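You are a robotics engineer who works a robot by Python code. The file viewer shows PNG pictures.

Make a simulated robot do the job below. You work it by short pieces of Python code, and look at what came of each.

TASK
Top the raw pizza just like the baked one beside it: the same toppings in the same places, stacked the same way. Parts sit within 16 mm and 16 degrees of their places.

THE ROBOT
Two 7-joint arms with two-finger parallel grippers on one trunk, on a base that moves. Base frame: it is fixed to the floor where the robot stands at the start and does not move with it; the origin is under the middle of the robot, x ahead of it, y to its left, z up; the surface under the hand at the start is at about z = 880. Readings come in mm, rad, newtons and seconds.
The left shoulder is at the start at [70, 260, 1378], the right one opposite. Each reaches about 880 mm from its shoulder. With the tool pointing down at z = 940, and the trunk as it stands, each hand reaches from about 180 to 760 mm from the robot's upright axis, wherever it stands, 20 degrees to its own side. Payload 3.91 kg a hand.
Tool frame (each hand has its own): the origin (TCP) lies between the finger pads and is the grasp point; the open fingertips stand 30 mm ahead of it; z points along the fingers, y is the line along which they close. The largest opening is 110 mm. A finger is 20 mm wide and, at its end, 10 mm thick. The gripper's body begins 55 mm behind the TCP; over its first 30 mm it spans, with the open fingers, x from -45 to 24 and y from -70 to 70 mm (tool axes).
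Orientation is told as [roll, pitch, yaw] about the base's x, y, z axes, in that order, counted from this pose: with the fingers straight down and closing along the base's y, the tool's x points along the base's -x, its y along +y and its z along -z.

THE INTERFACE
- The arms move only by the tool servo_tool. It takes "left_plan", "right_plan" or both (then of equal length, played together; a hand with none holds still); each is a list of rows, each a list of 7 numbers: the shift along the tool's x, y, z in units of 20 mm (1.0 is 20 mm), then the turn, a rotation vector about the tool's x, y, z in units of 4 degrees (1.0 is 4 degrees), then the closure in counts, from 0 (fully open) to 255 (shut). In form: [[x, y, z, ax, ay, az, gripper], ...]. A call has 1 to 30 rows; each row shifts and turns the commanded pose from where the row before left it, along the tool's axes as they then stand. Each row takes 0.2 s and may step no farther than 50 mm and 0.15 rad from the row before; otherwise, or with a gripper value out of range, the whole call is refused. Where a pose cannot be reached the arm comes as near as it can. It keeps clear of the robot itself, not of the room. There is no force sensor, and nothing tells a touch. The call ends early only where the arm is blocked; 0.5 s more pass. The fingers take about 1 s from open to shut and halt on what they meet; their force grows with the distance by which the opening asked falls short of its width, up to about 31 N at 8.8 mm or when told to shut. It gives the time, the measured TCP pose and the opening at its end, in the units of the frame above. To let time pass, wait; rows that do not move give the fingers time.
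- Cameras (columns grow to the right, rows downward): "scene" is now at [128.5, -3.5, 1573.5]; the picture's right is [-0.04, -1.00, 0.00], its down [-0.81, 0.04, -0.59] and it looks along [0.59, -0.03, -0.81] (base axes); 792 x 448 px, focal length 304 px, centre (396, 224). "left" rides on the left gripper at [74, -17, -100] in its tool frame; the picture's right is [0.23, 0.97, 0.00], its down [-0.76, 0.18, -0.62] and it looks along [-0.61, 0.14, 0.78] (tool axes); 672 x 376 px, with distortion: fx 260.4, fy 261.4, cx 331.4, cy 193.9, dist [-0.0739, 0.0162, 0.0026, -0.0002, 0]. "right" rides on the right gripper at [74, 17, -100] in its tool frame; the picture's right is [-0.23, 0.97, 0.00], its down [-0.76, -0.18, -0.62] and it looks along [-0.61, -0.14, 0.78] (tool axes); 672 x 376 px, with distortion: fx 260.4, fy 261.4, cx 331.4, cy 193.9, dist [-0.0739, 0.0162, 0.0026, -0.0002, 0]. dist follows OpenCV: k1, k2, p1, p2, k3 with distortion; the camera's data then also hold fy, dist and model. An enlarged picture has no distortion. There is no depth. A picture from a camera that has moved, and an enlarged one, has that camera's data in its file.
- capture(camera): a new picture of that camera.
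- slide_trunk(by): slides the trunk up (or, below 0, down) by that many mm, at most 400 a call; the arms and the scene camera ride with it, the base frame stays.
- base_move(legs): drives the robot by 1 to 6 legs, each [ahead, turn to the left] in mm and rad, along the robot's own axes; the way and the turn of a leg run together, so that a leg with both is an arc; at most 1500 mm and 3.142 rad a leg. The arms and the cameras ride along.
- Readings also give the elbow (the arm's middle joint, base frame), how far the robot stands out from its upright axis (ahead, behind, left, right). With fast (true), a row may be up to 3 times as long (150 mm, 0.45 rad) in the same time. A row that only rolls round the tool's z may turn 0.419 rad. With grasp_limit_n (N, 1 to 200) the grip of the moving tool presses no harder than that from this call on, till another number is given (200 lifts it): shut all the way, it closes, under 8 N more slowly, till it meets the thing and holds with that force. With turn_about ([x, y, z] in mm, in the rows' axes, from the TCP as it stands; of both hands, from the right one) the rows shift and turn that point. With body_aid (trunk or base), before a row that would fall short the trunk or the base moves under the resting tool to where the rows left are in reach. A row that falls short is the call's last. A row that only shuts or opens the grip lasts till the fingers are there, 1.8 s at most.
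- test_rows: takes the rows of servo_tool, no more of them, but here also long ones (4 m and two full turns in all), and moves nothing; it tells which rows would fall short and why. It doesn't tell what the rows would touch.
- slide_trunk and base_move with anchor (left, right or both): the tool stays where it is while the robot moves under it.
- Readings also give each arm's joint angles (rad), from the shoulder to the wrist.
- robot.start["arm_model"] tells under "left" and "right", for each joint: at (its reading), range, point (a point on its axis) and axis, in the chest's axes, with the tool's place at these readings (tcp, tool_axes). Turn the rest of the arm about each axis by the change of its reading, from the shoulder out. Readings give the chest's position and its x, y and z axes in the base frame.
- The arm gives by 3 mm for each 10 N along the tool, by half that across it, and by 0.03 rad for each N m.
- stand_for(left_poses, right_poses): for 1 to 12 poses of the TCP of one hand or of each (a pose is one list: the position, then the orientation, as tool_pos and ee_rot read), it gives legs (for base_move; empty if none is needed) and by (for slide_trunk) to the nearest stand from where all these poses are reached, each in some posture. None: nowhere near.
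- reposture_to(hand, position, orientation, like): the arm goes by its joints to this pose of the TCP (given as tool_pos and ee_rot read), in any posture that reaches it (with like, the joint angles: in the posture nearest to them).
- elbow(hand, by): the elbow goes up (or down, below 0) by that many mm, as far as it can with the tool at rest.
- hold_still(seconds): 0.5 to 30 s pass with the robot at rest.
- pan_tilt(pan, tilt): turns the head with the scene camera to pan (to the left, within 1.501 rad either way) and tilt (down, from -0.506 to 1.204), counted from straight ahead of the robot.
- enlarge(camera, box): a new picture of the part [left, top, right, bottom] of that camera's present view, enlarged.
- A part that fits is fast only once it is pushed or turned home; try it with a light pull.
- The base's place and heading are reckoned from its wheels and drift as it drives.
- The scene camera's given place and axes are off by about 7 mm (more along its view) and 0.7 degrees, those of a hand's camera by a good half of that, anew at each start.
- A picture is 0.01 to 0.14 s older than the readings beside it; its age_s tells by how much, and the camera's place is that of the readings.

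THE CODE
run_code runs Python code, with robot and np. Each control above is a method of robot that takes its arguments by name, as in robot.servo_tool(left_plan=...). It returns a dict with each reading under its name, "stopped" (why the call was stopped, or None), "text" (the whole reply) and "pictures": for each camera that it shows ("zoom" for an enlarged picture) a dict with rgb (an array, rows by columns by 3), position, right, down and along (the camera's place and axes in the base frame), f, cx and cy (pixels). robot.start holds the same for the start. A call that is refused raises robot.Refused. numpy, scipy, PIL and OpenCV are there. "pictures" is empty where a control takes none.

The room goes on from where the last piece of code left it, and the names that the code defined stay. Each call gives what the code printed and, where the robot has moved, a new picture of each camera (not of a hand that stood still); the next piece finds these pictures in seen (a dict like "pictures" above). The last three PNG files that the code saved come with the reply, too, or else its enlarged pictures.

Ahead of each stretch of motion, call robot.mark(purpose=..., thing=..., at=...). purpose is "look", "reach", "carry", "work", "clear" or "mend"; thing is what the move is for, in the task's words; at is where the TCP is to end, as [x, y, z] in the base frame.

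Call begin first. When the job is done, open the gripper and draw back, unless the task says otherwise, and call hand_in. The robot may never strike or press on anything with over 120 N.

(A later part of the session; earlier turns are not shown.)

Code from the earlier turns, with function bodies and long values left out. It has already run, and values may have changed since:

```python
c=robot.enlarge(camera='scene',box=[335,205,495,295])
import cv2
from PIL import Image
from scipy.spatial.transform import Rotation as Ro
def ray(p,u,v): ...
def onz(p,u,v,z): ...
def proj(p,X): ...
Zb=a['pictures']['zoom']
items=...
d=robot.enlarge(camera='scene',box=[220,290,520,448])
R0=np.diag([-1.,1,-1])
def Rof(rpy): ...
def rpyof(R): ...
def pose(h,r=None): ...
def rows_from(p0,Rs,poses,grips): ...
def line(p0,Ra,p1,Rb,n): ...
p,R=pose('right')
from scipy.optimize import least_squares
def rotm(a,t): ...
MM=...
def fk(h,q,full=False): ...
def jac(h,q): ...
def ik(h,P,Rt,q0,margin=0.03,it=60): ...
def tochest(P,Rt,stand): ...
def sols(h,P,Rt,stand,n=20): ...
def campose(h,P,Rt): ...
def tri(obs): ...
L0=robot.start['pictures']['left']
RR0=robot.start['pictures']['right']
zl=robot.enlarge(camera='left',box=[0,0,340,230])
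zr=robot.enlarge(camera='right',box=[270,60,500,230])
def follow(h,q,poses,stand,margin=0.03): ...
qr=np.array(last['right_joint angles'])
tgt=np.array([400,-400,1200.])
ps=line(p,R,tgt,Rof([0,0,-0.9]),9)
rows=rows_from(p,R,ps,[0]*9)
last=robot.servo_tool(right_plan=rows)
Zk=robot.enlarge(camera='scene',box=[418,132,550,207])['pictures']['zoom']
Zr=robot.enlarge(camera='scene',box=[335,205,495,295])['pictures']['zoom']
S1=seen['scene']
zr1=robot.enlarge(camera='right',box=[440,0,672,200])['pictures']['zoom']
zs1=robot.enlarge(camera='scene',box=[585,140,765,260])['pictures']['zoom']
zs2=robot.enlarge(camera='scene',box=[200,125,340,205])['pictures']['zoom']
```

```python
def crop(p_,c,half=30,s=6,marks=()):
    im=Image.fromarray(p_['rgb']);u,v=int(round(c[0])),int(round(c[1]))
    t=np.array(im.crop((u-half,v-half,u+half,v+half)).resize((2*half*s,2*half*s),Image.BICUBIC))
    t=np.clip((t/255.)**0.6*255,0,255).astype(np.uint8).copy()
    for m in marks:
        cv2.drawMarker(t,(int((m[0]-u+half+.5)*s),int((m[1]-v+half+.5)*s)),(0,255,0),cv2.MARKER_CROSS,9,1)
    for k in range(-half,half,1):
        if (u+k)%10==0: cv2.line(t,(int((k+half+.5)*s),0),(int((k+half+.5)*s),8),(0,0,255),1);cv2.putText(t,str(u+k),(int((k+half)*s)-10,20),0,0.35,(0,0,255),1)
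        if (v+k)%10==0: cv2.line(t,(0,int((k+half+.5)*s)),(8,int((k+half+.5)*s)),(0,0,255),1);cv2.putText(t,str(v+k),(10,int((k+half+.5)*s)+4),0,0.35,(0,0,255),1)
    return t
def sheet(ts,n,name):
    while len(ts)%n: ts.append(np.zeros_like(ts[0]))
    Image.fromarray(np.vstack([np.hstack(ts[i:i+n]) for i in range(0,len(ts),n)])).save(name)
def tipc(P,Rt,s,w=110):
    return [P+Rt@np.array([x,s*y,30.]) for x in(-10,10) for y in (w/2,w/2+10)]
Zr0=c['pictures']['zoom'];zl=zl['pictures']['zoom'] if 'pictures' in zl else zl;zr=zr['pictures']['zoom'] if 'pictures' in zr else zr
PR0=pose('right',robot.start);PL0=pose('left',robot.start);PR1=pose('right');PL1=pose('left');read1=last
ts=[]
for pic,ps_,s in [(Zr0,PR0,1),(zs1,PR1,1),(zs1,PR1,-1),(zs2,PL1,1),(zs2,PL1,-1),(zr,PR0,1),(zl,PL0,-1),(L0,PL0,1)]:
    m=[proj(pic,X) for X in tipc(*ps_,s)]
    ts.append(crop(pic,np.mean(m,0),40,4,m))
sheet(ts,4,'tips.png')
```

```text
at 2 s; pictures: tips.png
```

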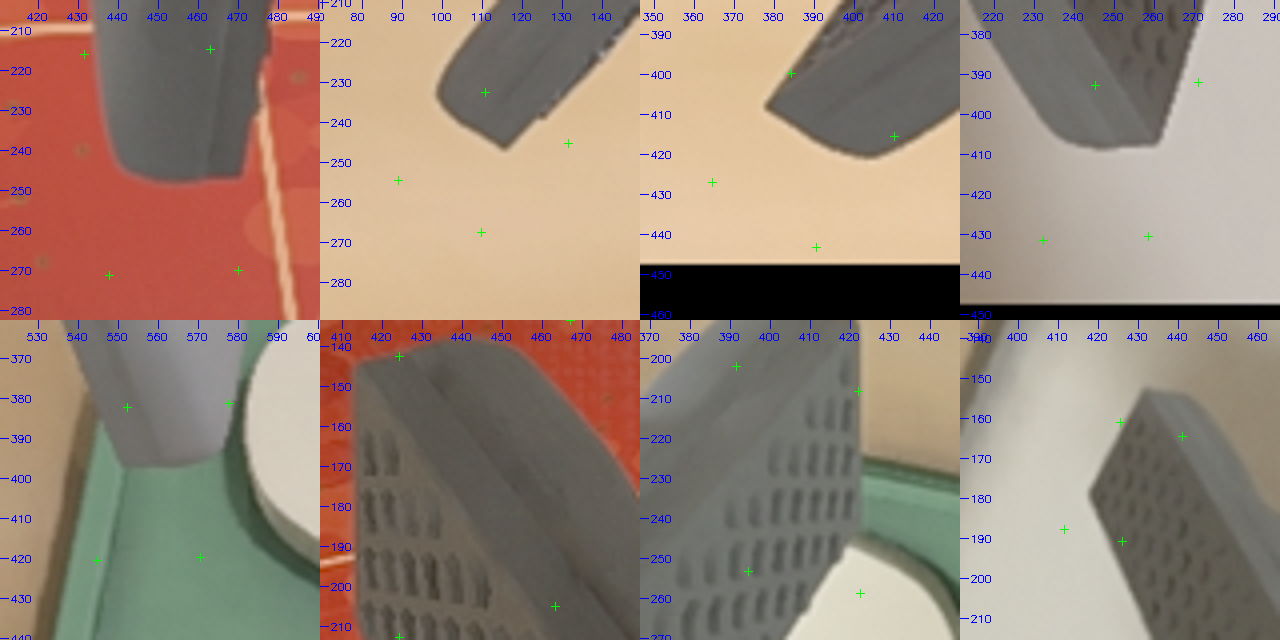

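```python
def corr(p_,off,base=None):
    # off: rotvec(3, rad) and shift (3, mm) in the camera's own axes
    M=np.array([p_['right'],p_['down'],p_['along']],float).T
    U,_,Vt=np.linalg.svd(M);M=U@Vt
    d={k:v for k,v in p_.items()}
    pos=np.array(p_['position'],float)+M@off[3:];M=M@Ro.from_rotvec(off[:3]).as_matrix()
    if base is not None:
        Rz=rotm(np.array([0,0,1.]),base[2]);pos=Rz@pos+[base[0],base[1],0];M=Rz@M
    d['position']=pos;d['right'],d['down'],d['along']=M.T
    return d
OBS=[]  # (cam,pic,name,u,v,sig)
def add(cam,pic,d,sig=1.5):
    for k,(u,v) in d.items(): OBS.append((cam,pic,k,u,v,sig))
add('scene',Zr,{'A':(296,215.5),'B':(472,207)});add('right',zr,{'A':(382.5,200),'B':(272,222.5)})
add('scene',Zr,{'cNL':(132,383),'cNR':(667,354),'cFR':(607,61)},3);add('right',zr,{'cNL':(499,62),'cNR':(145,149),'cFR':(203,320)},3)
add('scene',Zb,{'bNR':(752,388),'bNL':(56,410),'u3':(651,352),'o3':(678,277),'s3':(569,319.5),'m3':(163,326)},2)
add('left',zl,{'bNR':(117,164),'bNL':(577,257),'u3':(199,209),'o3':(195,260),'s3':(261,243),'m3':(507,295)},2)
add('right',zr,{'bNR':(311,336),'u3':(367,351)},2)
add('scene',Zk,{'Y1':(285,216),'Y2':(453,211),'O1':(221,252),'O2':(572,243),'O3':(360,119),'g1':(280,9),'g2':(452,5),'g3':(269,64),'g4':(438,58)})
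add('right',zr1,{'Y1':(516,181),'Y2':(420,266),'O1':(566,107),'O2':(362,294),'O3':(517,257),'g1':(651,252),'g2':(531,334),'g3':(607,236),'g4':(499,315)})
add('left',zl,{'U1':(38,332)},3);add('scene',Zk,{'U1':(193,134)},2);add('right',zr1,{'U1':(624,163)},2)
TOBS=[('scene',Zr0,PR0,(1,1),471,246,3),('scene',zs1,PR1,(1,1),116,247,3),('scene',zs1,PR1,(1,-1),377.5,408,3),('scene',zs2,PL1,(1,1),261.5,407,3),('scene',zs2,PL1,(1,-1),551,397,3),
 ('right',zr,PR0,(1,1),414,145,3),('right',zr,PR0,(-1,1),414,211,3),('right',RR0,PR0,(1,-1),237.5,162,1.5),('right',RR0,PR0,(-1,-1),249.5,187,1.5),('left',zl,PL0,(1,-1),422,190,3),('left',zl,PL0,(-1,-1),423,240,3),('left',L0,PL0,(1,1),432,152.5,1.5),('left',L0,PL0,(-1,1),417.5,179,1.5)]
CI={'scene':0,'left':1,'right':2}
def BA(verbose=True):
    names=sorted({o[2] for o in OBS})
    X0=[]
    for n in names:
        ob=[(o[1],o[3],o[4]) for o in OBS if o[2]==n]
        X0.append(tri(ob)[0])
    x0=np.r_[np.zeros(18),10,55,30,np.ravel(X0)]
    def res(x):
        r=[];cache={}
        def C(cam,pic):
            if id(pic) not in cache: cache[id(pic)]=corr(pic,x[6*CI[cam]:6*CI[cam]+6])
            return cache[id(pic)]
        X=x[21:].reshape(-1,3)
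        for cam,pic,n,u,v,s in OBS: r+=list((proj(C(cam,pic),X[names.index(n)])-[u,v])/s)
        for cam,pic,(P,Rt),(sx,sy),u,v,s in TOBS: r+=list((proj(C(cam,pic),P+Rt@(x[18:21]*[sx,sy,1]))-[u,v])/s)
        r+=list(x[0:3]/0.009)+list(x[3:6]/5)
        for i in(6,12): r+=list(x[i:i+3]/0.005)+list(x[i+3:i+6]/3)
        r+=list((x[18:21]-[10,55,30])/[1,0.5,1])
        return np.array(r)
    s=least_squares(res,x0,x_scale='jac',loss='soft_l1')
    x=s.x;cov=np.linalg.inv(s.jac.T@s.jac);sd=np.sqrt(np.diag(cov))
    if verbose:
        for c_,i in CI.items(): print(c_,np.degrees(x[6*i:6*i+3]),x[6*i+3:6*i+6],'sd',np.degrees(sd[6*i:6*i+3]),sd[6*i+3:6*i+6])
        print('tip',x[18:21],'rms',np.sqrt(np.mean(res(x)**2)))
        for i,n in enumerate(names): print(n,x[21+3*i:24+3*i],sd[21+3*i:24+3*i])
        print(res(x))
    return {c_:x[6*i:6*i+6] for c_,i in CI.items()},{n:x[21+3*i:24+3*i] for i,n in enumerate(names)}
OFF,PT=BA()
```

```text
scene [-0.73 -0.36  0.15] [2.07 1.45 1.57] sd [0.2  0.17 0.1 ] [2.23 2.22 1.29]
left [-0.11  0.02  0.11] [-2.15  4.72  3.8 ] sd [0.28 0.24 0.2 ] [0.86 1.15 1.79]
right [ 0.08  0.15 -0.03] [ 0.61  1.24 -5.78] sd [0.18 0.19 0.17] [0.77 0.92 1.82]
tip [ 9.7  55.53 30.2 ] rms 0.47487171839275166
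A [536.93 -15.61 891.24] [4.78 0.95 8.31]
B [ 535.96 -108.01  894.04] [ 7.9   1.76 13.47]
O1 [ 765.34 -202.97  921.61] [3.37 1.19 3.48]
O2 [ 764.95 -379.23  919.8 ] [4.87 2.39 4.86]
O3 [ 859.86 -291.52  920.88] [4.84 1.76 4.24]
U1 [ 858.12 -203.7   916.23] [3.6  1.5  3.39]
Y1 [ 811.18 -246.89  899.91] [4.12 1.45 4.02]
Y2 [ 812.24 -335.8   898.23] [4.95 2.06 4.75]
bNL [691.08 271.39 881.13] [ 9.59  4.94 12.69]
bNR [685.5  -90.59 885.42] [2.57 1.39 3.43]
cFR [ 608.03 -186.29  919.95] [27.67  9.75 36.54]
cNL [444.6   68.15 893.11] [3.75 2.22 8.54]
cNR [ 453.11 -197.17  882.5 ] [15.24  9.16 34.29]
g1 [ 895.18 -247.24  965.86] [4.58 1.53 3.66]
g2 [ 892.79 -336.37  966.51] [5.34 2.09 4.15]
g3 [ 893.43 -247.09  932.1 ] [5.01 1.63 4.06]
g4 [ 890.82 -336.74  933.93] [5.55 2.15 4.53]
m3 [736.   218.02 893.68] [5.53 1.84 6.59]
o3 [759.77 -56.15 892.22] [3.22 1.48 3.69]
s3 [731.64   3.53 891.6 ] [3.11 1.32 3.72]
u3 [709.41 -38.72 889.74] [2.68 1.25 3.41]
[-0.01 -0.29 -0.01 -0.12 -0.09 -0.48 -0.04 -0.19 -0.04 -0.14 -0.41 -0.16 -0.23  0.21 -0.1  -0.19 -0.86 -0.16 -0.34  0.44  0.35  0.22 -0.44  0.59
 -0.22 -0.23  0.02 -0.33 -0.05  0.36 -0.02  0.06  0.24 -0.34 -2.34  1.01 -0.07 -0.04  0.14 -0.56 -0.19  0.63 -0.06  0.1   0.62  1.56 -0.38 -0.39
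 -0.01  0.09 -0.    0.06 -0.01  0.3  -0.    0.03 -0.01  0.07  0.   -0.02 -0.04  0.14  0.09 -0.53 -0.01  0.03  0.09  0.12  0.06  0.08  0.27  0.33
  0.04  0.05  0.06  0.11 -0.01 -0.02  0.1   0.25 -0.38 -0.9   0.02  0.05  0.34 -0.47  0.36 -0.09  0.21 -0.12  0.29 -0.06  0.45 -0.05 -0.33  0.05
  0.29  0.1  -0.1  -0.23 -0.11  0.22  0.08 -0.02 -0.19  0.05  0.46 -0.05  0.01  0.23 -0.08  0.76 -0.01 -0.51  0.22 -0.04 -1.41 -0.7   0.29  0.41
  0.29  0.31 -0.39  0.08  0.38 -0.72  1.57  1.27  0.29  0.54 -0.12  0.2   0.41 -1.93 -0.3   1.06  0.2 ]
at 2 s; pictures: none, as the robot has not moved
```

```python
Cs=lambda p_: corr(p_,OFF['scene'])
ITM={}
for k,(u,v) in items.items():
    z={'m':892,'t':892,'s':892,'y':895,'u':893,'o':893}[k[0]]
    ITM[k]=onz(Cs(Zb),u,v,z);print(k,ITM[k])
for uv in [(122,73),(719,58),(752,388),(56,411)]: print('board',onz(Cs(Zb),*uv,886))
for uv in [(296,215.5),(472,207),(288,76),(306,375),(453,68),(495,364),(134,224.5),(634,199)]: print('raw',onz(Cs(Zr),*uv,890))
for uv in [(253,107),(311,350),(418,102),(496,344),(118,228),(617,213)]: print('baked',onz(Cs(Zk),*uv,890))
for uv in [(234,341),(792,318),(665,133),(287,143)]: print('table',onz(Cs(S1),*uv,880))
dz=Cs(d['pictures']['zoom'])
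for uv in [(281,282),(258,284),(245,384),(345,267),(600,260)]: print('floor',onz(dz,*uv,0))
for z in (200,250,300,350):
    P_=np.array([onz(dz,*uv,z) for uv in [(330,381),(370,340),(420,316),(468,310),(520,316),(570,340),(601,368)]])[:,:2]
    s=least_squares(lambda x:np.hypot(*(P_-x[:2]).T)-x[2],[0,0,280]);print(z,s.x,P_[3])
Zb1=robot.enlarge(camera='scene',box=[345,140,420,182])['pictures']['zoom']
Zb2=robot.enlarge(camera='scene',box=[345,168,420,210])['pictures']['zoom']
Zb3=robot.enlarge(camera='scene',box=[290,146,400,208])['pictures']['zoom']
```

```text
m1 [896.46 217.66 892.  ]
m2 [804.73 226.85 892.  ]
m3 [737.58 218.56 892.  ]
m4 [842.2  143.17 892.  ]
m5 [730.03 134.57 892.  ]
m6 [794.66 -10.68 892.  ]
t1 [862.15  68.25 892.  ]
t2 [797.01  68.77 892.  ]
t3 [731.77  68.63 892.  ]
s1 [918.9   92.94 892.  ]
s2 [860.57   2.81 892.  ]
s3 [731.44   3.47 892.  ]
y1 [910.22 146.38 895.  ]
y2 [908.79 -57.37 895.  ]
u1 [910.23  30.64 893.  ]
u2 [834.79 -67.99 893.  ]
u3 [706.31 -38.78 893.  ]
o1 [874.43 -49.67 893.  ]
o2 [798.36 -56.21 893.  ]
o3 [758.57 -56.03 893.  ]
board [948.11 268.83 886.  ]
board [943.65 -92.23 886.  ]
board [685.34 -90.18 886.  ]
board [687.2 269.  886. ]
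raw [537.41 -15.63 890.  ]
raw [ 538.29 -108.6   890.  ]
raw [628.62 -14.78 890.  ]
raw [446.18 -16.89 890.  ]
raw [ 629.78 -107.79  890.  ]
raw [ 447.8  -110.17  890.  ]
raw [535.88  69.48 890.  ]
raw [ 539.21 -194.67  890.  ]
baked [ 907.52 -247.71  890.  ]
baked [ 726.79 -246.87  890.  ]
baked [ 906.99 -340.09  890.  ]
baked [ 726.26 -339.74  890.  ]
baked [ 816.86 -161.21  890.  ]
baked [ 814.87 -425.89  890.  ]
table [322.97 346.98 880.  ]
table [ 317.8  -907.64  880.  ]
table [ 970.53 -984.52  880.  ]
table [984.78 340.43 880.  ]
floor [353.52 316.45   0.  ]
floor [352.12 356.33   0.  ]
floor [206.24 361.96   0.  ]
floor [372.34 205.67   0.  ]
floor [ 363.99 -244.75    0.  ]
200 [  5.07  -0.03 272.51] [275.22  -7.76]
250 [  9.56  -0.23 262.57] [269.86  -7.68]
300 [ 14.05  -0.43 252.64] [264.5  -7.6]
350 [ 18.54  -0.63 242.7 ] [259.14  -7.52]
at 2 s; pictures: 071_zoom.png, 072_zoom.png, 073_zoom.png
```

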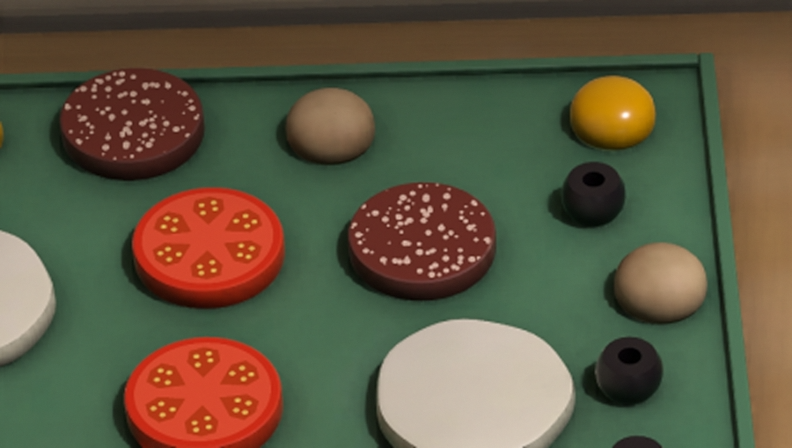

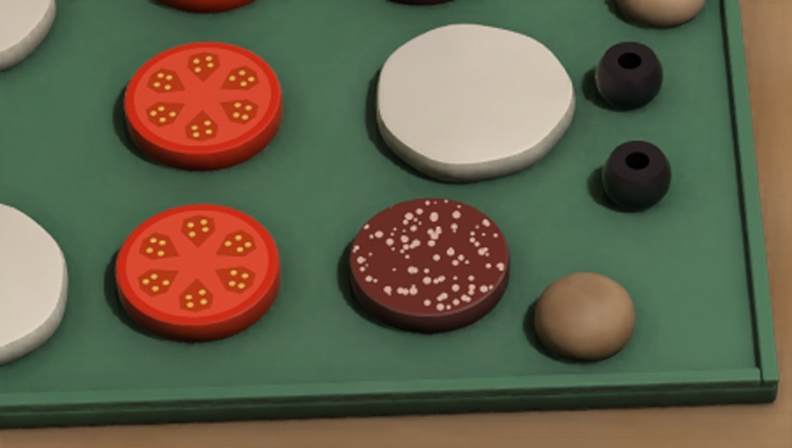

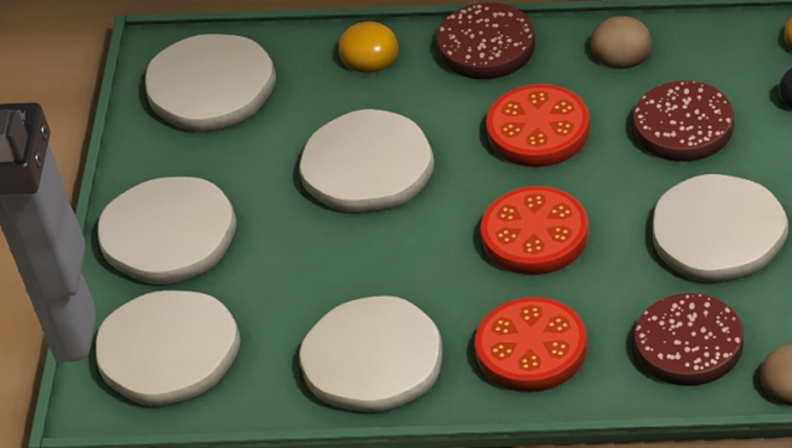

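```python
G0=np.array([537.8,-62.1]);ex=np.array([np.cos(0.009),np.sin(0.009)]);ey=np.array([-ex[1],ex[0]])
CELL={(i,j):G0+ex*(46 if i==0 else -46)+ey*(92.5*(1-j)) for i in(0,1) for j in(0,1,2)}
def selfmotion(h,P,Rt,stand,j3s,seed):
    Pc,Rc=tochest(P,Rt,stand);out=[]
    rg=MM[h]['rg'];keep=rg.copy()
    for j3 in j3s:
        rg[2]=[j3-0.031,j3+0.031];rg[6]=[-10,10]
        q0=np.array(seed,float);q0[2]=j3
        q,e=ik(h,Pc,Rc,q0,it=40)
        rg[:]=keep
        if e<1: out.append(q)
    return out
def world(stand,Pc):
    x,y,th,z=stand;return rotm(np.array([0,0,1.]),th)@Pc+[x,y,z]
keys=[('y2',ITM['y2'][:2]),('m1',ITM['m1'][:2]),('s1',ITM['s1'][:2]),('m3',ITM['m3'][:2]),('u3',ITM['u3'][:2])]+[(str(k),CELL[k]) for k in[(1,0),(1,2),(0,2)]]
import time;t0=time.time()
for stand in [(50,0,-0.7,1230),(50,0,-0.7,1300),(50,0,-0.85,1300),(50,0,-1.05,1300),(50,0,-1.05,1377),(50,0,-1.3,1377)]:
    print(stand)
    for n,xy in keys:
        s1=selfmotion('left',[*xy,925],R0,stand,[1.5,1.8,2.1,2.3,2.53],[1.9,0,2.3,1.5,0.9,0.3,-2.7])
        s2=selfmotion('left',[*xy,925],R0,stand,[-2.53,-2.1,-1.6,-1.2,-0.8,-0.4,0,0.4,0.8],[0.8,0.5,0,1.2,0,-1,0])
        print('  ',n,[round(float(q[2]),1) for q in s1],[round(float(q[2]),1) for q in s2])
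print(time.time()-t0)
```

```text
(50, 0, -0.7, 1230)
   y2 [] []
   m1 [2.3, 2.5] [-2.5, 0.0, 0.4]
   s1 [] [0.0, 0.4]
   m3 [1.8, 2.1, 2.3, 2.5] [-2.5, -2.1]
   u3 [1.8, 2.1, 2.3, 2.5] [-2.5, -2.1]
   (1, 0) [] []
   (1, 2) [] [-2.5, -2.1]
   (0, 2) [] [-2.5, -2.1]
(50, 0, -0.7, 1300)
   y2 [] []
   m1 [] [-2.5, 0.0, 0.4]
   s1 [] []
   m3 [1.8, 2.1, 2.3, 2.5] [-2.5, -2.1, -1.6, -1.2, -0.8]
   u3 [1.8, 2.1, 2.3, 2.5] [-2.5, -2.1, -1.6]
   (1, 0) [2.5] [-2.5, -2.1]
   (1, 2) [] [-2.5, -2.1]
   (0, 2) [] [-2.5, -2.1]
(50, 0, -0.85, 1300)
   y2 [] [0.4]
   m1 [2.3, 2.5] [-2.5, -2.1, 0.0, 0.4, 0.8]
   s1 [2.5] [-2.5, 0.0, 0.4]
   m3 [1.8, 2.1, 2.3, 2.5] [-2.5, -2.1, -1.6, -1.2, -0.8, -0.4]
   u3 [1.8, 2.1, 2.3, 2.5] [-2.5, -2.1, -1.6]
   (1, 0) [] []
   (1, 2) [] [-2.5, -2.1]
   (0, 2) [2.5] [-2.5, -2.1, -1.6]
(50, 0, -1.05, 1300)
   y2 [2.1, 2.3, 2.5] [-2.5, -2.1, -0.4, -0.0, 0.4, 0.8]
   m1 [1.5, 2.1, 2.3, 2.5] [-2.5, -2.1, -1.6, -1.2, -0.8, -0.4, -0.0, 0.4]
   s1 [2.1, 2.3, 2.5] [-2.5, -2.1, -1.6, 0.0, 0.8]
   m3 [2.1] [-1.6, -1.2]
   u3 [1.8, 2.1, 2.3, 2.5] [-2.5, -2.1, -1.6, -1.2, -0.8]
   (1, 0) [] []
   (1, 2) [2.5] [-2.5, -2.1]
   (0, 2) [1.8, 2.1, 2.3, 2.5] [-2.5, -2.1, -1.6]
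(50, 0, -1.05, 1377)
   y2 [] [-2.5]
   m1 [] [-2.5, -2.1, -1.6]
   s1 [] [-2.5, -2.1, 0.4]
   m3 [2.1, 2.3] [-2.1, -1.6, -1.2, -0.8]
   u3 [1.8, 2.1, 2.3, 2.5] [-2.5, -2.1, -1.6, -1.2, -0.8]
   (1, 0) [2.3, 2.5] [-2.5, -2.1, -1.6, -0.4, 0.0]
   (1, 2) [2.5] [-2.5, -2.1, -1.6]
   (0, 2) [1.8, 2.1, 2.3, 2.5] [-2.5, -2.1, -1.6, -1.2]
(50, 0, -1.3, 1377)
   y2 [2.5] [-2.5, -2.1, -1.6]
   m1 [1.8, 2.3, 2.5] [-1.6, -1.2, -0.8]
   s1 [1.5] [-2.5, -2.1, -1.6, -1.2]
   m3 [1.5, 2.1, 2.3] [-2.1, -1.6, -1.2]
   u3 [2.1, 2.3, 2.5] [-2.5, -2.1, -1.6, -1.2]
   (1, 0) [] [-2.5, -2.1, -1.6, 0.4, 0.8]
   (1, 2) [2.1, 2.3, 2.5] [-2.5, -2.1, -1.6]
   (0, 2) [2.1, 2.3, 2.5] [-2.5, -2.1, -1.6]
20.383827686309814
at 2 s; pictures: none, as the robot has not moved
```

```python
def brot(a,t):
    K=np.array([[0,-a[2],a[1]],[a[2],0,-a[0]],[-a[1],a[0],0]])
    return np.eye(3)+np.sin(t)[:,None,None]*K+(1-np.cos(t))[:,None,None]*(K@K)
Z0=fk('left',np.zeros(7),True)
def bfk(Q):
    n=len(Q);Rr=np.tile(np.eye(3),(n,1,1));t=np.zeros((n,3));pts=[];axs=[]
    for i in range(7):
        pt,ax=Z0[2][i],Z0[3][i]/np.linalg.norm(Z0[3][i])
        pts.append(Rr@pt+t);axs.append(Rr@ax)
        Ri=brot(ax,Q[:,i]);ti=pt-Ri@pt
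        t=np.einsum('nij,nj->ni',Rr,ti)+t;Rr=Rr@Ri
    return Rr@Z0[0]+t,Rr@Z0[1],np.stack(pts,1),np.stack(axs,1)
def bik(Pc,Rc,Q,it=30):
    Q=Q.copy();idx=[0,1,3,4,5,6]
    for k in range(it):
        P,Rr,pts,axs=bfk(Q)
        e=np.c_[Pc-P,200*Ro.from_matrix(Rc@Rr.transpose(0,2,1)).as_rotvec()]
        J=np.concatenate([np.cross(axs,P[:,None]-pts),axs*200],2).transpose(0,2,1)[:,:,idx]
        dq=np.linalg.solve(J.transpose(0,2,1)@J+30*np.eye(6),(J.transpose(0,2,1)@e[...,None]))[...,0]
        dq*=np.minimum(1,0.35/np.maximum(1e-9,abs(dq).max(1)))[:,None]
        Q[:,idx]+=dq;Q[:,3]=np.maximum(Q[:,3],0.2)
    return Q,np.linalg.norm(e,axis=1)
RG=MM['left']['rg']
J3=np.array([1.6,1.8,2.0,2.15,2.3,2.4,2.5])
def margins(poses,stand,J3=J3,seedq=(1.9,0,2.3,1.5,0.9,0.3,-2.2)):
    Pc=[];Rc=[];Q=[]
    for P,Rt in poses:
        a_,b_=tochest(P,Rt,stand)
        for j in J3:
            q=np.array(seedq);q[2]=j;Pc.append(a_);Rc.append(b_);Q.append(q)
    Q,e=bik(np.array(Pc),np.array(Rc),np.array(Q))
    mg=np.minimum(Q-RG[:,0],RG[:,1]-Q)[:,:6];mg[:,3]=np.minimum(Q[:,3]-0.35,RG[3,1]-Q[:,3])
    m=np.where(e<1,mg.min(1),-1).reshape(len(poses),-1)
    k=m.argmax(1)
    return m.max(1),Q.reshape(len(poses),-1,7)[np.arange(len(poses)),k]
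CR={0:G0+ey*46.3,1:G0-ey*46.3}
JOB=[('m1',CELL[0,0]),('m4',CELL[0,1]),('m6',CELL[0,2]),('m2',CELL[1,2]),('m3',CELL[1,0]),('m5',CELL[1,1]),('s1',CELL[0,0]),('s2',CELL[0,2]),('t1',CELL[0,1]),('s3',CELL[1,1]),('t2',CELL[1,2]),('t3',CELL[1,0]),('u1',CELL[0,0]),('u2',CELL[0,2]),('o1',CELL[0,1]),('u3',CELL[1,1]),('o2',CELL[1,2]),('o3',CELL[1,0]),('y1',CR[0]),('y2',CR[1])]
LE=[0,8,15,22,30]
def evalstand(stand,J3=J3,seedq=(1.9,0,2.3,1.5,0.9,0.3,-2.2)):
    ps=[]
    for n,xy in JOB:
        for le in LE:
            Rt=Rof([0,-np.radians(le),0])
            ps+=[([*ITM[n][:2],914],Rt),([*xy,975],Rt)]
    m,Q=margins(ps,stand,J3,seedq)
    m=m.reshape(len(JOB),len(LE),2).min(2)
    need=[next((LE[i] for i in range(len(LE)) if mm[i]>0.05),99) for mm in m]
    return need
print([n for n,_ in JOB]);t0=time.time()
for x in (0,45):
  for th in (-0.9,-1.05,-1.2,-1.4):
    for z in (1290,1335,1377,1420):
        print(x,th,z,evalstand((x,0,th,z)))
print(time.time()-t0)
```

```text
['m1', 'm4', 'm6', 'm2', 'm3', 'm5', 's1', 's2', 't1', 's3', 't2', 't3', 'u1', 'u2', 'o1', 'u3', 'o2', 'o3', 'y1', 'y2']
0 -0.9 1290 [15, 0, 0, 99, 99, 0, 15, 0, 0, 0, 99, 99, 15, 0, 8, 0, 99, 99, 15, 15]
0 -0.9 1335 [15, 0, 0, 99, 0, 0, 15, 8, 8, 0, 99, 0, 15, 0, 8, 0, 99, 0, 15, 99]
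0 -0.9 1377 [22, 8, 0, 99, 0, 0, 22, 8, 8, 0, 99, 0, 22, 8, 15, 0, 99, 0, 22, 99]
0 -0.9 1420 [30, 8, 0, 99, 0, 0, 30, 15, 15, 0, 99, 0, 30, 15, 22, 0, 99, 0, 99, 99]
0 -1.05 1290 [15, 0, 0, 0, 99, 99, 15, 0, 0, 99, 0, 99, 8, 0, 0, 99, 0, 99, 99, 15]
0 -1.05 1335 [15, 0, 0, 0, 99, 0, 15, 0, 0, 0, 0, 99, 15, 0, 8, 0, 0, 99, 15, 15]
0 -1.05 1377 [22, 0, 0, 0, 0, 0, 22, 8, 8, 0, 0, 0, 15, 0, 8, 0, 0, 0, 22, 22]
0 -1.05 1420 [22, 8, 0, 8, 0, 0, 30, 8, 8, 0, 0, 0, 22, 8, 15, 0, 0, 0, 22, 99]
0 -1.2 1290 [8, 0, 0, 0, 99, 99, 15, 0, 0, 99, 0, 99, 8, 0, 0, 99, 0, 99, 99, 8]
0 -1.2 1335 [15, 0, 0, 0, 99, 99, 15, 0, 0, 99, 0, 99, 15, 0, 8, 99, 0, 99, 99, 15]
0 -1.2 1377 [15, 8, 0, 0, 0, 0, 22, 8, 8, 0, 0, 0, 15, 0, 8, 0, 0, 0, 22, 15]
0 -1.2 1420 [22, 8, 0, 0, 0, 0, 22, 8, 8, 0, 0, 0, 22, 8, 15, 0, 0, 0, 22, 22]
0 -1.4 1290 [8, 0, 0, 99, 99, 99, 8, 0, 0, 99, 99, 99, 8, 0, 0, 99, 99, 99, 99, 99]
0 -1.4 1335 [15, 0, 0, 0, 99, 99, 8, 0, 0, 99, 0, 99, 15, 0, 8, 99, 0, 99, 99, 99]
0 -1.4 1377 [22, 0, 0, 0, 0, 0, 22, 8, 0, 0, 0, 0, 22, 0, 8, 0, 0, 0, 15, 15]
0 -1.4 1420 [99, 0, 0, 0, 0, 0, 22, 8, 8, 0, 0, 0, 15, 8, 15, 0, 0, 0, 99, 22]
45 -0.9 1290 [0, 0, 0, 99, 99, 99, 8, 0, 0, 99, 99, 99, 0, 0, 0, 99, 99, 99, 0, 99]
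45 -0.9 1335 [8, 0, 0, 99, 99, 0, 8, 0, 0, 0, 99, 99, 8, 0, 0, 0, 99, 99, 8, 99]
45 -0.9 1377 [8, 0, 0, 99, 0, 0, 8, 0, 0, 0, 99, 0, 8, 0, 8, 0, 99, 0, 8, 99]
45 -0.9 1420 [15, 0, 0, 99, 0, 0, 15, 8, 0, 0, 99, 0, 15, 0, 8, 0, 99, 0, 15, 99]
45 -1.05 1290 [0, 0, 0, 0, 99, 99, 0, 0, 0, 99, 0, 99, 0, 0, 0, 99, 0, 99, 99, 0]
45 -1.05 1335 [8, 0, 0, 0, 99, 99, 8, 0, 0, 99, 0, 99, 0, 0, 0, 99, 0, 99, 99, 8]
45 -1.05 1377 [8, 0, 0, 0, 99, 0, 8, 0, 0, 0, 0, 99, 8, 0, 0, 0, 0, 99, 8, 8]
45 -1.05 1420 [15, 0, 0, 0, 0, 0, 15, 0, 0, 0, 0, 0, 8, 0, 8, 0, 0, 0, 15, 15]
45 -1.2 1290 [0, 0, 0, 99, 99, 99, 0, 0, 0, 99, 99, 99, 0, 0, 0, 99, 99, 99, 99, 99]
45 -1.2 1335 [0, 0, 0, 0, 99, 99, 8, 0, 0, 99, 0, 99, 0, 0, 0, 99, 0, 99, 99, 0]
45 -1.2 1377 [8, 0, 0, 0, 99, 99, 8, 0, 0, 99, 0, 99, 8, 0, 0, 99, 0, 99, 99, 8]
45 -1.2 1420 [8, 0, 0, 0, 0, 0, 15, 0, 0, 0, 0, 0, 8, 0, 0, 0, 0, 0, 15, 8]
45 -1.4 1290 [0, 0, 0, 99, 99, 99, 0, 0, 0, 99, 99, 99, 0, 0, 0, 99, 99, 99, 99, 99]
45 -1.4 1335 [0, 0, 0, 99, 99, 99, 0, 0, 0, 99, 99, 99, 0, 0, 0, 99, 99, 99, 99, 99]
45 -1.4 1377 [8, 0, 0, 0, 99, 99, 8, 0, 0, 99, 0, 99, 8, 0, 0, 99, 0, 99, 0, 8]
45 -1.4 1420 [8, 0, 0, 0, 99, 0, 8, 0, 0, 0, 0, 99, 8, 0, 0, 0, 0, 99, 8, 8]
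25.560174226760864
at 2 s; pictures: none, as the robot has not moved
```

```python
def evalstand2(stand,maxle={'m':12,'s':12,'t':12,'u':20,'o':16,'y':24},LE=[-8,0,6,12,16,20,24]):
    ps=[]
    for n,xy in JOB:
        for le in LE:
            Rt=Rof([0,-np.radians(le),0])
            ps+=[([*ITM[n][:2],914],Rt),([*xy,965],Rt)]
    m,Q=margins(ps,stand,np.array([1.9,2.15,2.3,2.42]))
    m=m.reshape(len(JOB),len(LE),2).min(2)
    out=[]
    for (n,_),mm in zip(JOB,m):
        ok=[i for i,l in enumerate(LE) if 0<=l<=maxle[n[0]]]
        i=max(ok,key=lambda i:mm[i]-0.002*LE[i]);out.append((n,LE[i],round(float(mm[i]),2)))
    return out
res_=[]
for x in (20,35,50):
  for y in (0,-20):
    for th in (-1.0,-1.1,-1.2):
      for z in (1377,1400,1425):
        o=evalstand2((x,y,th,z));res_.append((min(k[2] for k in o),x,y,th,z,o))
res_.sort(key=lambda r:-r[0])
for r in res_[:8]: print(r)
```

```text
(0.09, 50, 0, -1.1, 1425, [('m1', 12, 0.14), ('m4', 6, 0.32), ('m6', 0, 0.27), ('m2', 0, 0.09), ('m3', 0, 0.14), ('m5', 0, 0.22), ('s1', 12, 0.18), ('s2', 0, 0.27), ('t1', 6, 0.32), ('s3', 0, 0.22), ('t2', 0, 0.09), ('t3', 0, 0.14), ('u1', 12, 0.27), ('u2', 0, 0.27), ('o1', 6, 0.32), ('u3', 0, 0.22), ('o2', 0, 0.09), ('o3', 0, 0.14), ('y1', 12, 0.19), ('y2', 12, 0.14)])
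(0.08, 50, -20, -1.1, 1425, [('m1', 12, 0.08), ('m4', 6, 0.33), ('m6', 0, 0.27), ('m2', 0, 0.13), ('m3', 0, 0.13), ('m5', 0, 0.19), ('s1', 12, 0.15), ('s2', 0, 0.27), ('t1', 6, 0.33), ('s3', 0, 0.19), ('t2', 0, 0.13), ('t3', 0, 0.13), ('u1', 12, 0.24), ('u2', 0, 0.27), ('o1', 6, 0.33), ('u3', 0, 0.19), ('o2', 0, 0.13), ('o3', 0, 0.13), ('y1', 16, 0.16), ('y2', 12, 0.15)])
(0.07, 35, 0, -1.1, 1400, [('m1', 12, 0.07), ('m4', 6, 0.34), ('m6', 0, 0.27), ('m2', 0, 0.14), ('m3', 0, 0.09), ('m5', 0, 0.18), ('s1', 12, 0.15), ('s2', 0, 0.27), ('t1', 6, 0.36), ('s3', 0, 0.18), ('t2', 0, 0.14), ('t3', 0, 0.09), ('u1', 12, 0.24), ('u2', 0, 0.27), ('o1', 6, 0.33), ('u3', 0, 0.18), ('o2', 0, 0.14), ('o3', 0, 0.09), ('y1', 12, 0.15), ('y2', 12, 0.15)])
(0.07, 35, 0, -1.2, 1400, [('m1', 12, 0.15), ('m4', 6, 0.27), ('m6', 0, 0.34), ('m2', 0, 0.15), ('m3', 0, 0.07), ('m5', 0, 0.14), ('s1', 12, 0.15), ('s2', 6, 0.31), ('t1', 6, 0.3), ('s3', 0, 0.14), ('t2', 0, 0.22), ('t3', 0, 0.07), ('u1', 12, 0.23), ('u2', 0, 0.34), ('o1', 6, 0.3), ('u3', 0, 0.14), ('o2', 0, 0.22), ('o3', 0, 0.07), ('y1', 12, 0.1), ('y2', 12, 0.22)])
(0.06, 35, -20, -1.2, 1400, [('m1', 12, 0.15), ('m4', 6, 0.27), ('m6', 6, 0.35), ('m2', 0, 0.24), ('m3', 0, 0.07), ('m5', 0, 0.12), ('s1', 12, 0.06), ('s2', 6, 0.35), ('t1', 6, 0.27), ('s3', 0, 0.12), ('t2', 0, 0.24), ('t3', 0, 0.07), ('u1', 12, 0.15), ('u2', 6, 0.35), ('o1', 6, 0.27), ('u3', 0, 0.12), ('o2', 0, 0.24), ('o3', 0, 0.07), ('y1', 16, 0.09), ('y2', 12, 0.19)])
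(0.06, 50, 0, -1.1, 1400, [('m1', 12, 0.2), ('m4', 6, 0.32), ('m6', 0, 0.27), ('m2', 0, 0.1), ('m3', 0, 0.06), ('m5', 0, 0.15), ('s1', 12, 0.2), ('s2', 0, 0.27), ('t1', 6, 0.32), ('s3', 0, 0.15), ('t2', 0, 0.1), ('t3', 0, 0.06), ('u1', 12, 0.2), ('u2', 0, 0.27), ('o1', 6, 0.32), ('u3', 0, 0.15), ('o2', 0, 0.1), ('o3', 0, 0.06), ('y1', 12, 0.12), ('y2', 12, 0.15)])
(0.05, 35, -20, -1.0, 1377, [('m1', 12, 0.17), ('m4', 0, 0.29), ('m6', 0, 0.22), ('m2', 0, 0.05), ('m3', 0, 0.05), ('m5', 0, 0.14), ('s1', 12, 0.2), ('s2', 0, 0.22), ('t1', 0, 0.3), ('s3', 0, 0.14), ('t2', 0, 0.05), ('t3', 0, 0.05), ('u1', 12, 0.2), ('u2', 0, 0.22), ('o1', 6, 0.3), ('u3', 0, 0.14), ('o2', 0, 0.05), ('o3', 0, 0.05), ('y1', 12, 0.11), ('y2', 12, 0.13)])
(0.05, 50, -20, -1.1, 1400, [('m1', 12, 0.18), ('m4', 6, 0.3), ('m6', 0, 0.27), ('m2', 0, 0.14), ('m3', 0, 0.05), ('m5', 0, 0.12), ('s1', 12, 0.2), ('s2', 0, 0.27), ('t1', 6, 0.3), ('s3', 0, 0.12), ('t2', 0, 0.14), ('t3', 0, 0.05), ('u1', 12, 0.2), ('u2', 0, 0.27), ('o1', 6, 0.3), ('u3', 0, 0.12), ('o2', 0, 0.14), ('o3', 0, 0.05), ('y1', 12, 0.1), ('y2', 6, 0.15)])
at 2 s; pictures: none, as the robot has not moved
```

```python
near=['m2','m3','m5','s3','t2','t3','u3','o2','o3']
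for x in (20,35,45):
  for th in (-1.05,-1.15):
    for z in (1260,1290,1320,1377,1400,1425):
        o=evalstand2((x,0,th,z),maxle={'m':0,'s':0,'t':0,'u':6,'o':0,'y':20})
        dd={n:(l,m) for n,l,m in o}
        print(x,th,z,'near',min(dd[n][1] for n in near),'far',{n:dd[n][1] for n in ('m1','s1','u1','s2','o1')},dd['y1'],dd['y2'])
```

```text
20 -1.05 1260 near -0.14 far {'m1': -1.0, 's1': -1.0, 'u1': 0.08, 's2': 0.27, 'o1': 0.23} (6, -0.03) (6, 0.11)
20 -1.05 1290 near -0.1 far {'m1': -1.0, 's1': -1.0, 'u1': 0.12, 's2': 0.27, 'o1': 0.27} (6, 0.02) (6, 0.15)
20 -1.05 1320 near -0.04 far {'m1': -1.0, 's1': -1.0, 'u1': 0.15, 's2': 0.27, 'o1': 0.17} (12, 0.02) (12, 0.15)
20 -1.05 1377 near 0.08 far {'m1': -1.0, 's1': -1.0, 'u1': -1.0, 's2': 0.16, 'o1': -1.0} (16, 0.13) (16, 0.13)
20 -1.05 1400 near 0.11 far {'m1': -1.0, 's1': -1.0, 'u1': -1.0, 's2': -1.0, 'o1': -1.0} (20, 0.17) (16, 0.12)
20 -1.05 1425 near 0.11 far {'m1': -1.0, 's1': -1.0, 'u1': -1.0, 's2': -1.0, 'o1': -1.0} (20, 0.19) (20, 0.04)
20 -1.15 1260 near -1.0 far {'m1': 0.12, 's1': -1.0, 'u1': 0.12, 's2': 0.33, 'o1': 0.18} (6, -0.06) (6, 0.05)
20 -1.15 1290 near -0.11 far {'m1': -1.0, 's1': -1.0, 'u1': 0.1, 's2': 0.36, 'o1': 0.21} (6, -0.02) (6, 0.09)
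20 -1.15 1320 near -0.21 far {'m1': -1.0, 's1': -1.0, 'u1': 0.15, 's2': 0.33, 'o1': 0.26} (12, -0.02) (6, 0.14)
20 -1.15 1377 near 0.06 far {'m1': -1.0, 's1': -1.0, 'u1': -1.0, 's2': 0.27, 'o1': -1.0} (16, 0.09) (12, 0.22)
20 -1.15 1400 near 0.12 far {'m1': -1.0, 's1': -1.0, 'u1': -1.0, 's2': 0.12, 'o1': -1.0} (16, 0.15) (16, 0.19)
20 -1.15 1425 near 0.15 far {'m1': -1.0, 's1': -1.0, 'u1': -1.0, 's2': -1.0, 'o1': -1.0} (20, 0.21) (20, 0.15)
35 -1.05 1260 near -0.18 far {'m1': 0.1, 's1': 0.1, 'u1': 0.1, 's2': 0.26, 'o1': 0.18} (0, -0.01) (0, 0.13)
35 -1.05 1290 near -0.14 far {'m1': -1.0, 's1': -1.0, 'u1': 0.13, 's2': 0.26, 'o1': 0.22} (6, -0.03) (6, 0.12)
35 -1.05 1320 near -0.09 far {'m1': -1.0, 's1': -1.0, 'u1': 0.12, 's2': 0.26, 'o1': 0.27} (6, 0.02) (6, 0.16)
35 -1.05 1377 near 0.04 far {'m1': -1.0, 's1': -1.0, 'u1': 0.03, 's2': 0.25, 'o1': 0.11} (12, 0.11) (12, 0.15)
35 -1.05 1400 near 0.07 far {'m1': -1.0, 's1': -1.0, 'u1': -1.0, 's2': 0.25, 'o1': -1.0} (12, 0.15) (12, 0.13)
35 -1.05 1425 near 0.07 far {'m1': -1.0, 's1': -1.0, 'u1': -1.0, 's2': 0.02, 'o1': -1.0} (16, 0.2) (16, 0.06)
35 -1.15 1260 near -1.0 far {'m1': 0.07, 's1': 0.07, 'u1': 0.07, 's2': 0.28, 'o1': 0.13} (0, -0.05) (0, 0.06)
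35 -1.15 1290 near -0.15 far {'m1': -1.0, 's1': -1.0, 'u1': 0.11, 's2': 0.32, 'o1': 0.17} (6, -0.06) (0, 0.1)
35 -1.15 1320 near -0.25 far {'m1': -1.0, 's1': -1.0, 'u1': 0.1, 's2': 0.33, 'o1': 0.22} (6, -0.01) (6, 0.1)
35 -1.15 1377 near 0.02 far {'m1': -1.0, 's1': -1.0, 'u1': 0.15, 's2': 0.3, 'o1': 0.22} (12, 0.07) (12, 0.19)
35 -1.15 1400 near 0.08 far {'m1': -1.0, 's1': -1.0, 'u1': -1.0, 's2': 0.27, 'o1': -0.03} (12, 0.14) (12, 0.22)
35 -1.15 1425 near 0.15 far {'m1': -1.0, 's1': -1.0, 'u1': -1.0, 's2': 0.15, 'o1': -1.0} (16, 0.19) (16, 0.15)
45 -1.05 1260 near -0.21 far {'m1': 0.06, 's1': 0.06, 'u1': 0.06, 's2': 0.24, 'o1': 0.15} (0, -0.04) (0, 0.1)
45 -1.05 1290 near -0.17 far {'m1': 0.1, 's1': 0.1, 'u1': 0.1, 's2': 0.24, 'o1': 0.19} (0, -0.0) (0, 0.14)
45 -1.05 1320 near -0.12 far {'m1': -1.0, 's1': -1.0, 'u1': 0.15, 's2': 0.23, 'o1': 0.24} (6, -0.0) (6, 0.14)
45 -1.05 1377 near 0.02 far {'m1': -1.0, 's1': -1.0, 'u1': 0.21, 's2': 0.23, 'o1': 0.25} (6, 0.11) (6, 0.13)
45 -1.05 1400 near 0.04 far {'m1': -1.0, 's1': -1.0, 'u1': 0.03, 's2': 0.23, 'o1': 0.1} (12, 0.15) (12, 0.1)
45 -1.05 1425 near 0.04 far {'m1': -1.0, 's1': -1.0, 'u1': -1.0, 's2': 0.22, 'o1': -1.0} (16, 0.21) (12, 0.09)
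45 -1.15 1260 near -1.0 far {'m1': 0.04, 's1': 0.04, 'u1': 0.04, 's2': 0.25, 'o1': 0.1} (0, -0.08) (0, 0.04)
45 -1.15 1290 near -0.18 far {'m1': 0.08, 's1': 0.08, 'u1': 0.08, 's2': 0.29, 'o1': 0.14} (0, -0.04) (0, 0.08)
45 -1.15 1320 near -0.28 far {'m1': -1.0, 's1': -1.0, 'u1': 0.13, 's2': 0.31, 'o1': 0.19} (6, -0.04) (0, 0.13)
45 -1.15 1377 near -0.01 far {'m1': -1.0, 's1': -1.0, 'u1': 0.19, 's2': 0.29, 'o1': 0.3} (12, 0.05) (6, 0.2)
45 -1.15 1400 near 0.06 far {'m1': -1.0, 's1': -1.0, 'u1': 0.15, 's2': 0.29, 'o1': 0.21} (12, 0.11) (12, 0.19)
45 -1.15 1425 near 0.14 far {'m1': -1.0, 's1': -1.0, 'u1': -1.0, 's2': 0.27, 'o1': -1.0} (16, 0.17) (12, 0.16)
at 2 s; pictures: none, as the robot has not moved
```

```python
RAD={'m':29.5,'t':23,'s':22.3,'u':14,'o':9.8,'y':13.5}
def clear(n,yaw,present,gap=6,th=11,pos=None):
    pos=pos or ITM
    c_=pos[n][:2];r=RAD[n[0]];ux=np.array([np.cos(yaw),np.sin(yaw)]);uy=np.array([-ux[1],ux[0]])
    best=(99,'')
    for s in(1,-1):
        fc=c_+s*uy*(r+gap+th/2)
        for k in present:
            if k==n: continue
            d_=pos[k][:2]-fc;e=np.maximum(np.abs([d_@ux,d_@uy])-[10,th/2],0)
            best=min(best,(np.linalg.norm(e)-RAD[k[0]],k))
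        cs=np.array([fc+a_*10*ux+b_*th/2*uy for a_ in(1,-1) for b_ in(1,-1)])
        best=min(best,(min(cs[:,0].min()-690,941-cs[:,0].max(),cs[:,1].min()+86.5,264.5-cs[:,1].max()),'rim'))
    return best
order=['m5','m3','m2','m4','m1','m6','s3','t3','t2','s2','t1','s1','u3','o3','o2','u2','o1','u1','y2','y1']
yaws=np.arange(-60,121,15)
print('   ',yaws)
for i,n in enumerate(order):
    print(n,' '.join('%4.0f%-3s'%clear(n,np.radians(y),order[i:]) for y in yaws))
```

```text
[-60 -45 -30 -15   0  15  30  45  60  75  90 105 120]
m5   -5rim    0rim    3t3    -4t3    -4t3    -5t3     1t3     0rim   -5rim   -7rim   -6rim   -7rim   -5rim
m3   -7m2     3m2     1rim   -2rim   -1rim   -2rim    1rim    6rim    2m2    -7m2    -9m2    -9m2    -7m2 
m2    6rim   -2rim   -8rim  -10rim   -9rim  -10rim   -8rim   -2rim    6rim   15m1    16m1    16rim    6rim
m4   12y1    15m1    16m1    12t1     7t1     8t1     7t1    12t1    15y1     8y1     8y1     7y1    12y1 
m1   -1rim    5rim    2rim   -1rim    0rim   -1rim    2rim    5rim   -1rim   -3rim   -2rim   -3rim   -1rim
m6   -2s2     1o3     1o3    -4o2   -10o2   -10o2    -0o2     4s3    -4s3    -4s3    -5s3    -2s2    -2s2 
s3    0u3    -5u3    -4u3    -5u3     1u3     2t3     5t3     7rim    2rim    1rim    2rim    1rim    0u3 
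t3    2rim    6rim   13rim   22rim   32rim   22rim   13rim    6rim    2rim    1rim    2rim    1rim    2rim
t2    5t1    14t1    24t1    32t1    37s2    31s2    23t1    13t1     5t1     1t1     2t1     1t1     5t1 
s2    4u1     2u1     5t1     2t1     3t1     2t1     4o1     9o1    19o1    16u1     7u1     2u1     4u1 
t1   -1s1    -1s1     6s1    16s1    24u1    14u1     7u1     7u1     6u1     7u1    -0s1    -1s1    -1s1 
s1  -17rim  -13rim   -6rim    2rim    1y1     1y1    -6rim  -13rim  -17rim  -18rim  -17rim  -18rim  -17rim
u3  -16rim  -13rim   -8rim   -1rim    6rim   -1rim   -8rim  -13rim  -16rim  -16rim  -15rim  -16rim  -16rim
o3    3o2     4rim    2rim    2rim    4rim    2rim    2rim    4rim    3o2     2o2     3o2     2o2     3o2 
o2    4u2     4rim    2rim    2rim    3rim    2rim    2u2    -4u2    -3u2    -3u2    -4u2    -2u2     4u2 
u2   -6rim  -10rim  -13rim  -14rim  -12rim  -14rim  -13rim  -10rim   -6rim    1rim    2o1     1rim   -6rim
o1    0y2     6y2     9rim    8rim   10rim    8y2     2y2    -4y2    -7y2    -5y2    -6y2    -6y2     0y2 
u1   -1rim    2rim    7rim   13rim   21rim   13rim    7rim    2rim   -1rim   -2rim   -0rim   -2rim   -1rim
y2    1rim    0rim   -2rim   -3rim   -1rim   -3rim   -2rim    0rim    1rim    0rim    2rim    0rim    1rim
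y1   -1rim    2rim    7rim   13rim   21rim   13rim    7rim    2rim   -1rim   -1rim    0rim   -1rim   -1rim
at 2 s; pictures: none, as the robot has not moved
```

```python
def Rly(yaw,le): return Rof([0,-np.radians(le),np.radians(yaw)])
def emu(poses,stand):
    cur=(2.2,-0.4,0.001,1377.3);out=[]
    for P,Rt in poses:
        a_,b_=tochest(P,Rt,stand);out.append((world(cur,a_),rotm(np.array([0,0,1.]),cur[2])@b_))
    return out
def tst(ps,h='left'):
    p,R=pose(h)
    try: return robot.test_rows(**{h+'_plan':rows_from(p,R,ps,[0]*len(ps))})['text']
    except Exception as e: return 'REFUSED '+str(e)
stand=(35,0,-1.13,1415)
for n,cell,yaw,le in [('m3',CELL[1,0],45,0),('m2',CELL[1,2],90,0),('m5',CELL[1,1],-30,0),('m5',CELL[1,1],0,0),('m4',CELL[0,1],0,6),('m1',CELL[0,0],45,14),('m1',CELL[0,0],0,14),('s1',CELL[0,0],0,14),('t3',CELL[1,0],0,0),('t2',CELL[1,2],0,0),('u2',CELL[0,2],90,0),('y1',CR[0],0,18),('y2',CR[1],0,18),('o1',CELL[0,1],0,8)]:
    Rt=Rly(yaw,le);a_=ITM[n][:2]
    ps=[([650,0,1020],Rt),([*a_,970],Rt),([*a_,914],Rt),([*a_,970],Rt),([*cell,975],Rt),([*cell,920],Rt),([*cell,975],Rt),([700,50,980],Rt)]
    m,Q=margins(ps,stand)
    print(n,yaw,le,m[[2,4]],Q[2],Q[4],'\n    ',tst(emu(ps,stand))[:200])
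```

```text
m3 45 0 [0.24 0.1 ] [ 0.93  0.85  2.3   1.24  1.23 -0.31 -1.85] [ 1.31  0.36  2.4   2.41  1.23 -0.7  -2.41] 
     every row is in reach
m2 90 0 [0.23 0.17] [ 0.77  0.96  2.3   0.76  1.24 -0.27 -0.71] [ 1.56 -0.23  2.4   2.18  0.84 -0.45 -0.65] 
     every row is in reach
m5 -30 0 [0.27 0.18] [ 1.17  0.73  2.3   1.43  1.08 -0.23 -3.18] [ 1.4  -0.04  2.3   2.34  1.11 -0.62 -3.17] 
     left hand would fall short: row 1, 2, 3, 4, 5, 6, 7, 8 (row 1: joint 5, 7 at its end (1 is at the shoulder); short by 196.0 mm and 0.262 rad; another posture of the arm reaches the last pose; with bod
m5 0 0 [0.27 0.18] [ 1.17  0.73  2.3   1.43  1.08 -0.23 -2.65] [ 1.4  -0.04  2.3   2.34  1.11 -0.62 -2.65] 
     every row is in reach
m4 0 6 [0.33 0.36] [ 0.95  0.82  2.15  0.86  1.14 -0.31 -2.17] [ 1.38  0.01  2.15  2.15  1.11 -0.56 -2.53] 
     every row is in reach
m1 45 14 [0.03 0.28] [ 0.54  0.88  1.6   0.38  0.9  -0.73 -0.54] [ 1.28  0.09  2.15  2.23  1.02 -0.65 -1.82] 
     every row is in reach
m1 0 14 [0.28 0.24] [ 0.42  0.78  1.6   0.63  0.72 -1.06 -1.21] [ 1.33  0.33  2.3   2.28  1.15 -0.83 -2.98] 
     every row is in reach
s1 0 14 [0.17 0.24] [ 0.98  0.91  2.4   0.53  0.88 -0.02 -2.06] [ 1.33  0.33  2.3   2.28  1.15 -0.83 -2.98] 
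     every row is in reach
t3 0 0 [0.29 0.1 ] [ 1.15  0.54  2.15  1.44  1.17 -0.31 -2.46] [ 1.31  0.36  2.4   2.41  1.23 -0.7  -3.19] 
     left hand would fall short: row 5, 7, 8 (row 5: joint 5, 7 at its end (1 is at the shoulder); short by 60.0 mm and 0.0 rad; another posture of the arm reaches the last pose; with body_aid the robot lo
t2 0 0 [0.31 0.17] [ 1.12  0.66  2.15  1.1   1.16 -0.18 -2.27] [ 1.56 -0.23  2.4   2.18  0.84 -0.45 -2.22] 
     every row is in reach
u2 90 0 [0.37 0.28] [ 1.18  0.6   2.15  0.74  1.1   0.03 -0.31] [ 1.47 -0.12  2.15  1.95  1.05 -0.31 -0.65] 
     every row is in reach
y1 0 18 [0.38 0.13] [ 0.61  0.69  1.6   0.73  0.82 -0.92 -1.34] [ 1.35  0.08  2.4   2.38  0.93 -1.02 -2.68] 
     every row is in reach
y2 0 18 [0.4  0.13] [ 1.15  0.58  2.15  0.75  0.79 -0.1  -1.86] [ 1.46 -0.27  2.4   2.27  0.57 -0.78 -2.06] 
     every row is in reach
o1 0 8 [0.37 0.34] [ 1.16  0.62  2.15  0.72  0.98 -0.03 -1.88] [ 1.37 -0.01  2.15  2.17  1.09 -0.6  -2.52] 
     every row is in reach
at 2 s; pictures: scene
```

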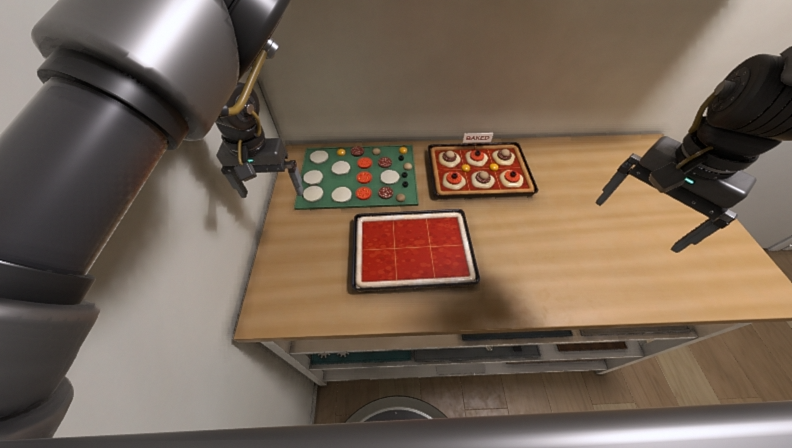

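```python
robot.mark(purpose='reach',thing='mozzarella slices on the board',at=[507,-420,1138])
last=robot.base_move(legs=[[33,0],[0,-1.13]]);print(last['text'],last['stopped'])
if last['stopped'] is None:
    last=robot.slide_trunk(by=38);print(last['text'])
```

```text
time_s: 6.4
left_tool_pos: [509.6, -416.1, 1101.0]
left_ee_rot: [-0.001, -0.001, -1.123]
left_gripper_width: 109.8
left_joint angles: [1.944, -0.41, 2.388, 1.564, 0.911, 0.346, -2.697]
left_elbow: [325.6, -312.3, 1488.0]
right_tool_pos: [-156.6, -531.4, 1200.0]
right_ee_rot: [0.001, 0.0, -2.026]
right_gripper_width: 110.4
right_joint angles: [2.306, 1.047, -2.232, 2.244, -1.353, 0.265, -2.702]
right_elbow: [-380.5, -462.2, 1505.3]
trunk travel left (down, up): [-888.0, 52.0]
robot x, y, heading: [37.4, -0.6, -1.125]
stands out: [633.0, 284.0, 334.0, 654.0]
chest position: [32.8, 0.4, 1378.6]
chest axes: [[0.4317, -0.902, -0.0001], [0.902, 0.4317, 0.0005], [-0.0004, -0.0003, 1.0]]
head pan, tilt: [-0.044, 0.937] None
time_s: 7.6
left_tool_pos: [509.6, -416.2, 1136.8]
left_ee_rot: [-0.001, 0.001, -1.123]
left_gripper_width: 109.8
left_joint angles: [1.946, -0.412, 2.388, 1.564, 0.913, 0.347, -2.697]
left_elbow: [327.0, -316.6, 1523.2]
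right_tool_pos: [-156.7, -533.2, 1237.5]
right_ee_rot: [0.001, 0.0, -2.026]
right_gripper_width: 110.4
right_joint angles: [2.311, 1.045, -2.238, 2.244, -1.351, 0.267, -2.704]
right_elbow: [-381.9, -463.5, 1541.8]
trunk travel left (down, up): [-926.0, 14.0]
robot x, y, heading: [37.4, -0.7, -1.125]
stands out: [633.0, 284.0, 334.0, 654.0]
chest position: [34.0, -2.1, 1414.0]
chest axes: [[0.4319, -0.9019, -0.0008], [0.9019, 0.4319, 0.0004], [0.0, -0.0009, 1.0]]
head pan, tilt: [-0.044, 0.937]
at 8 s; pictures: scene, right, left
```

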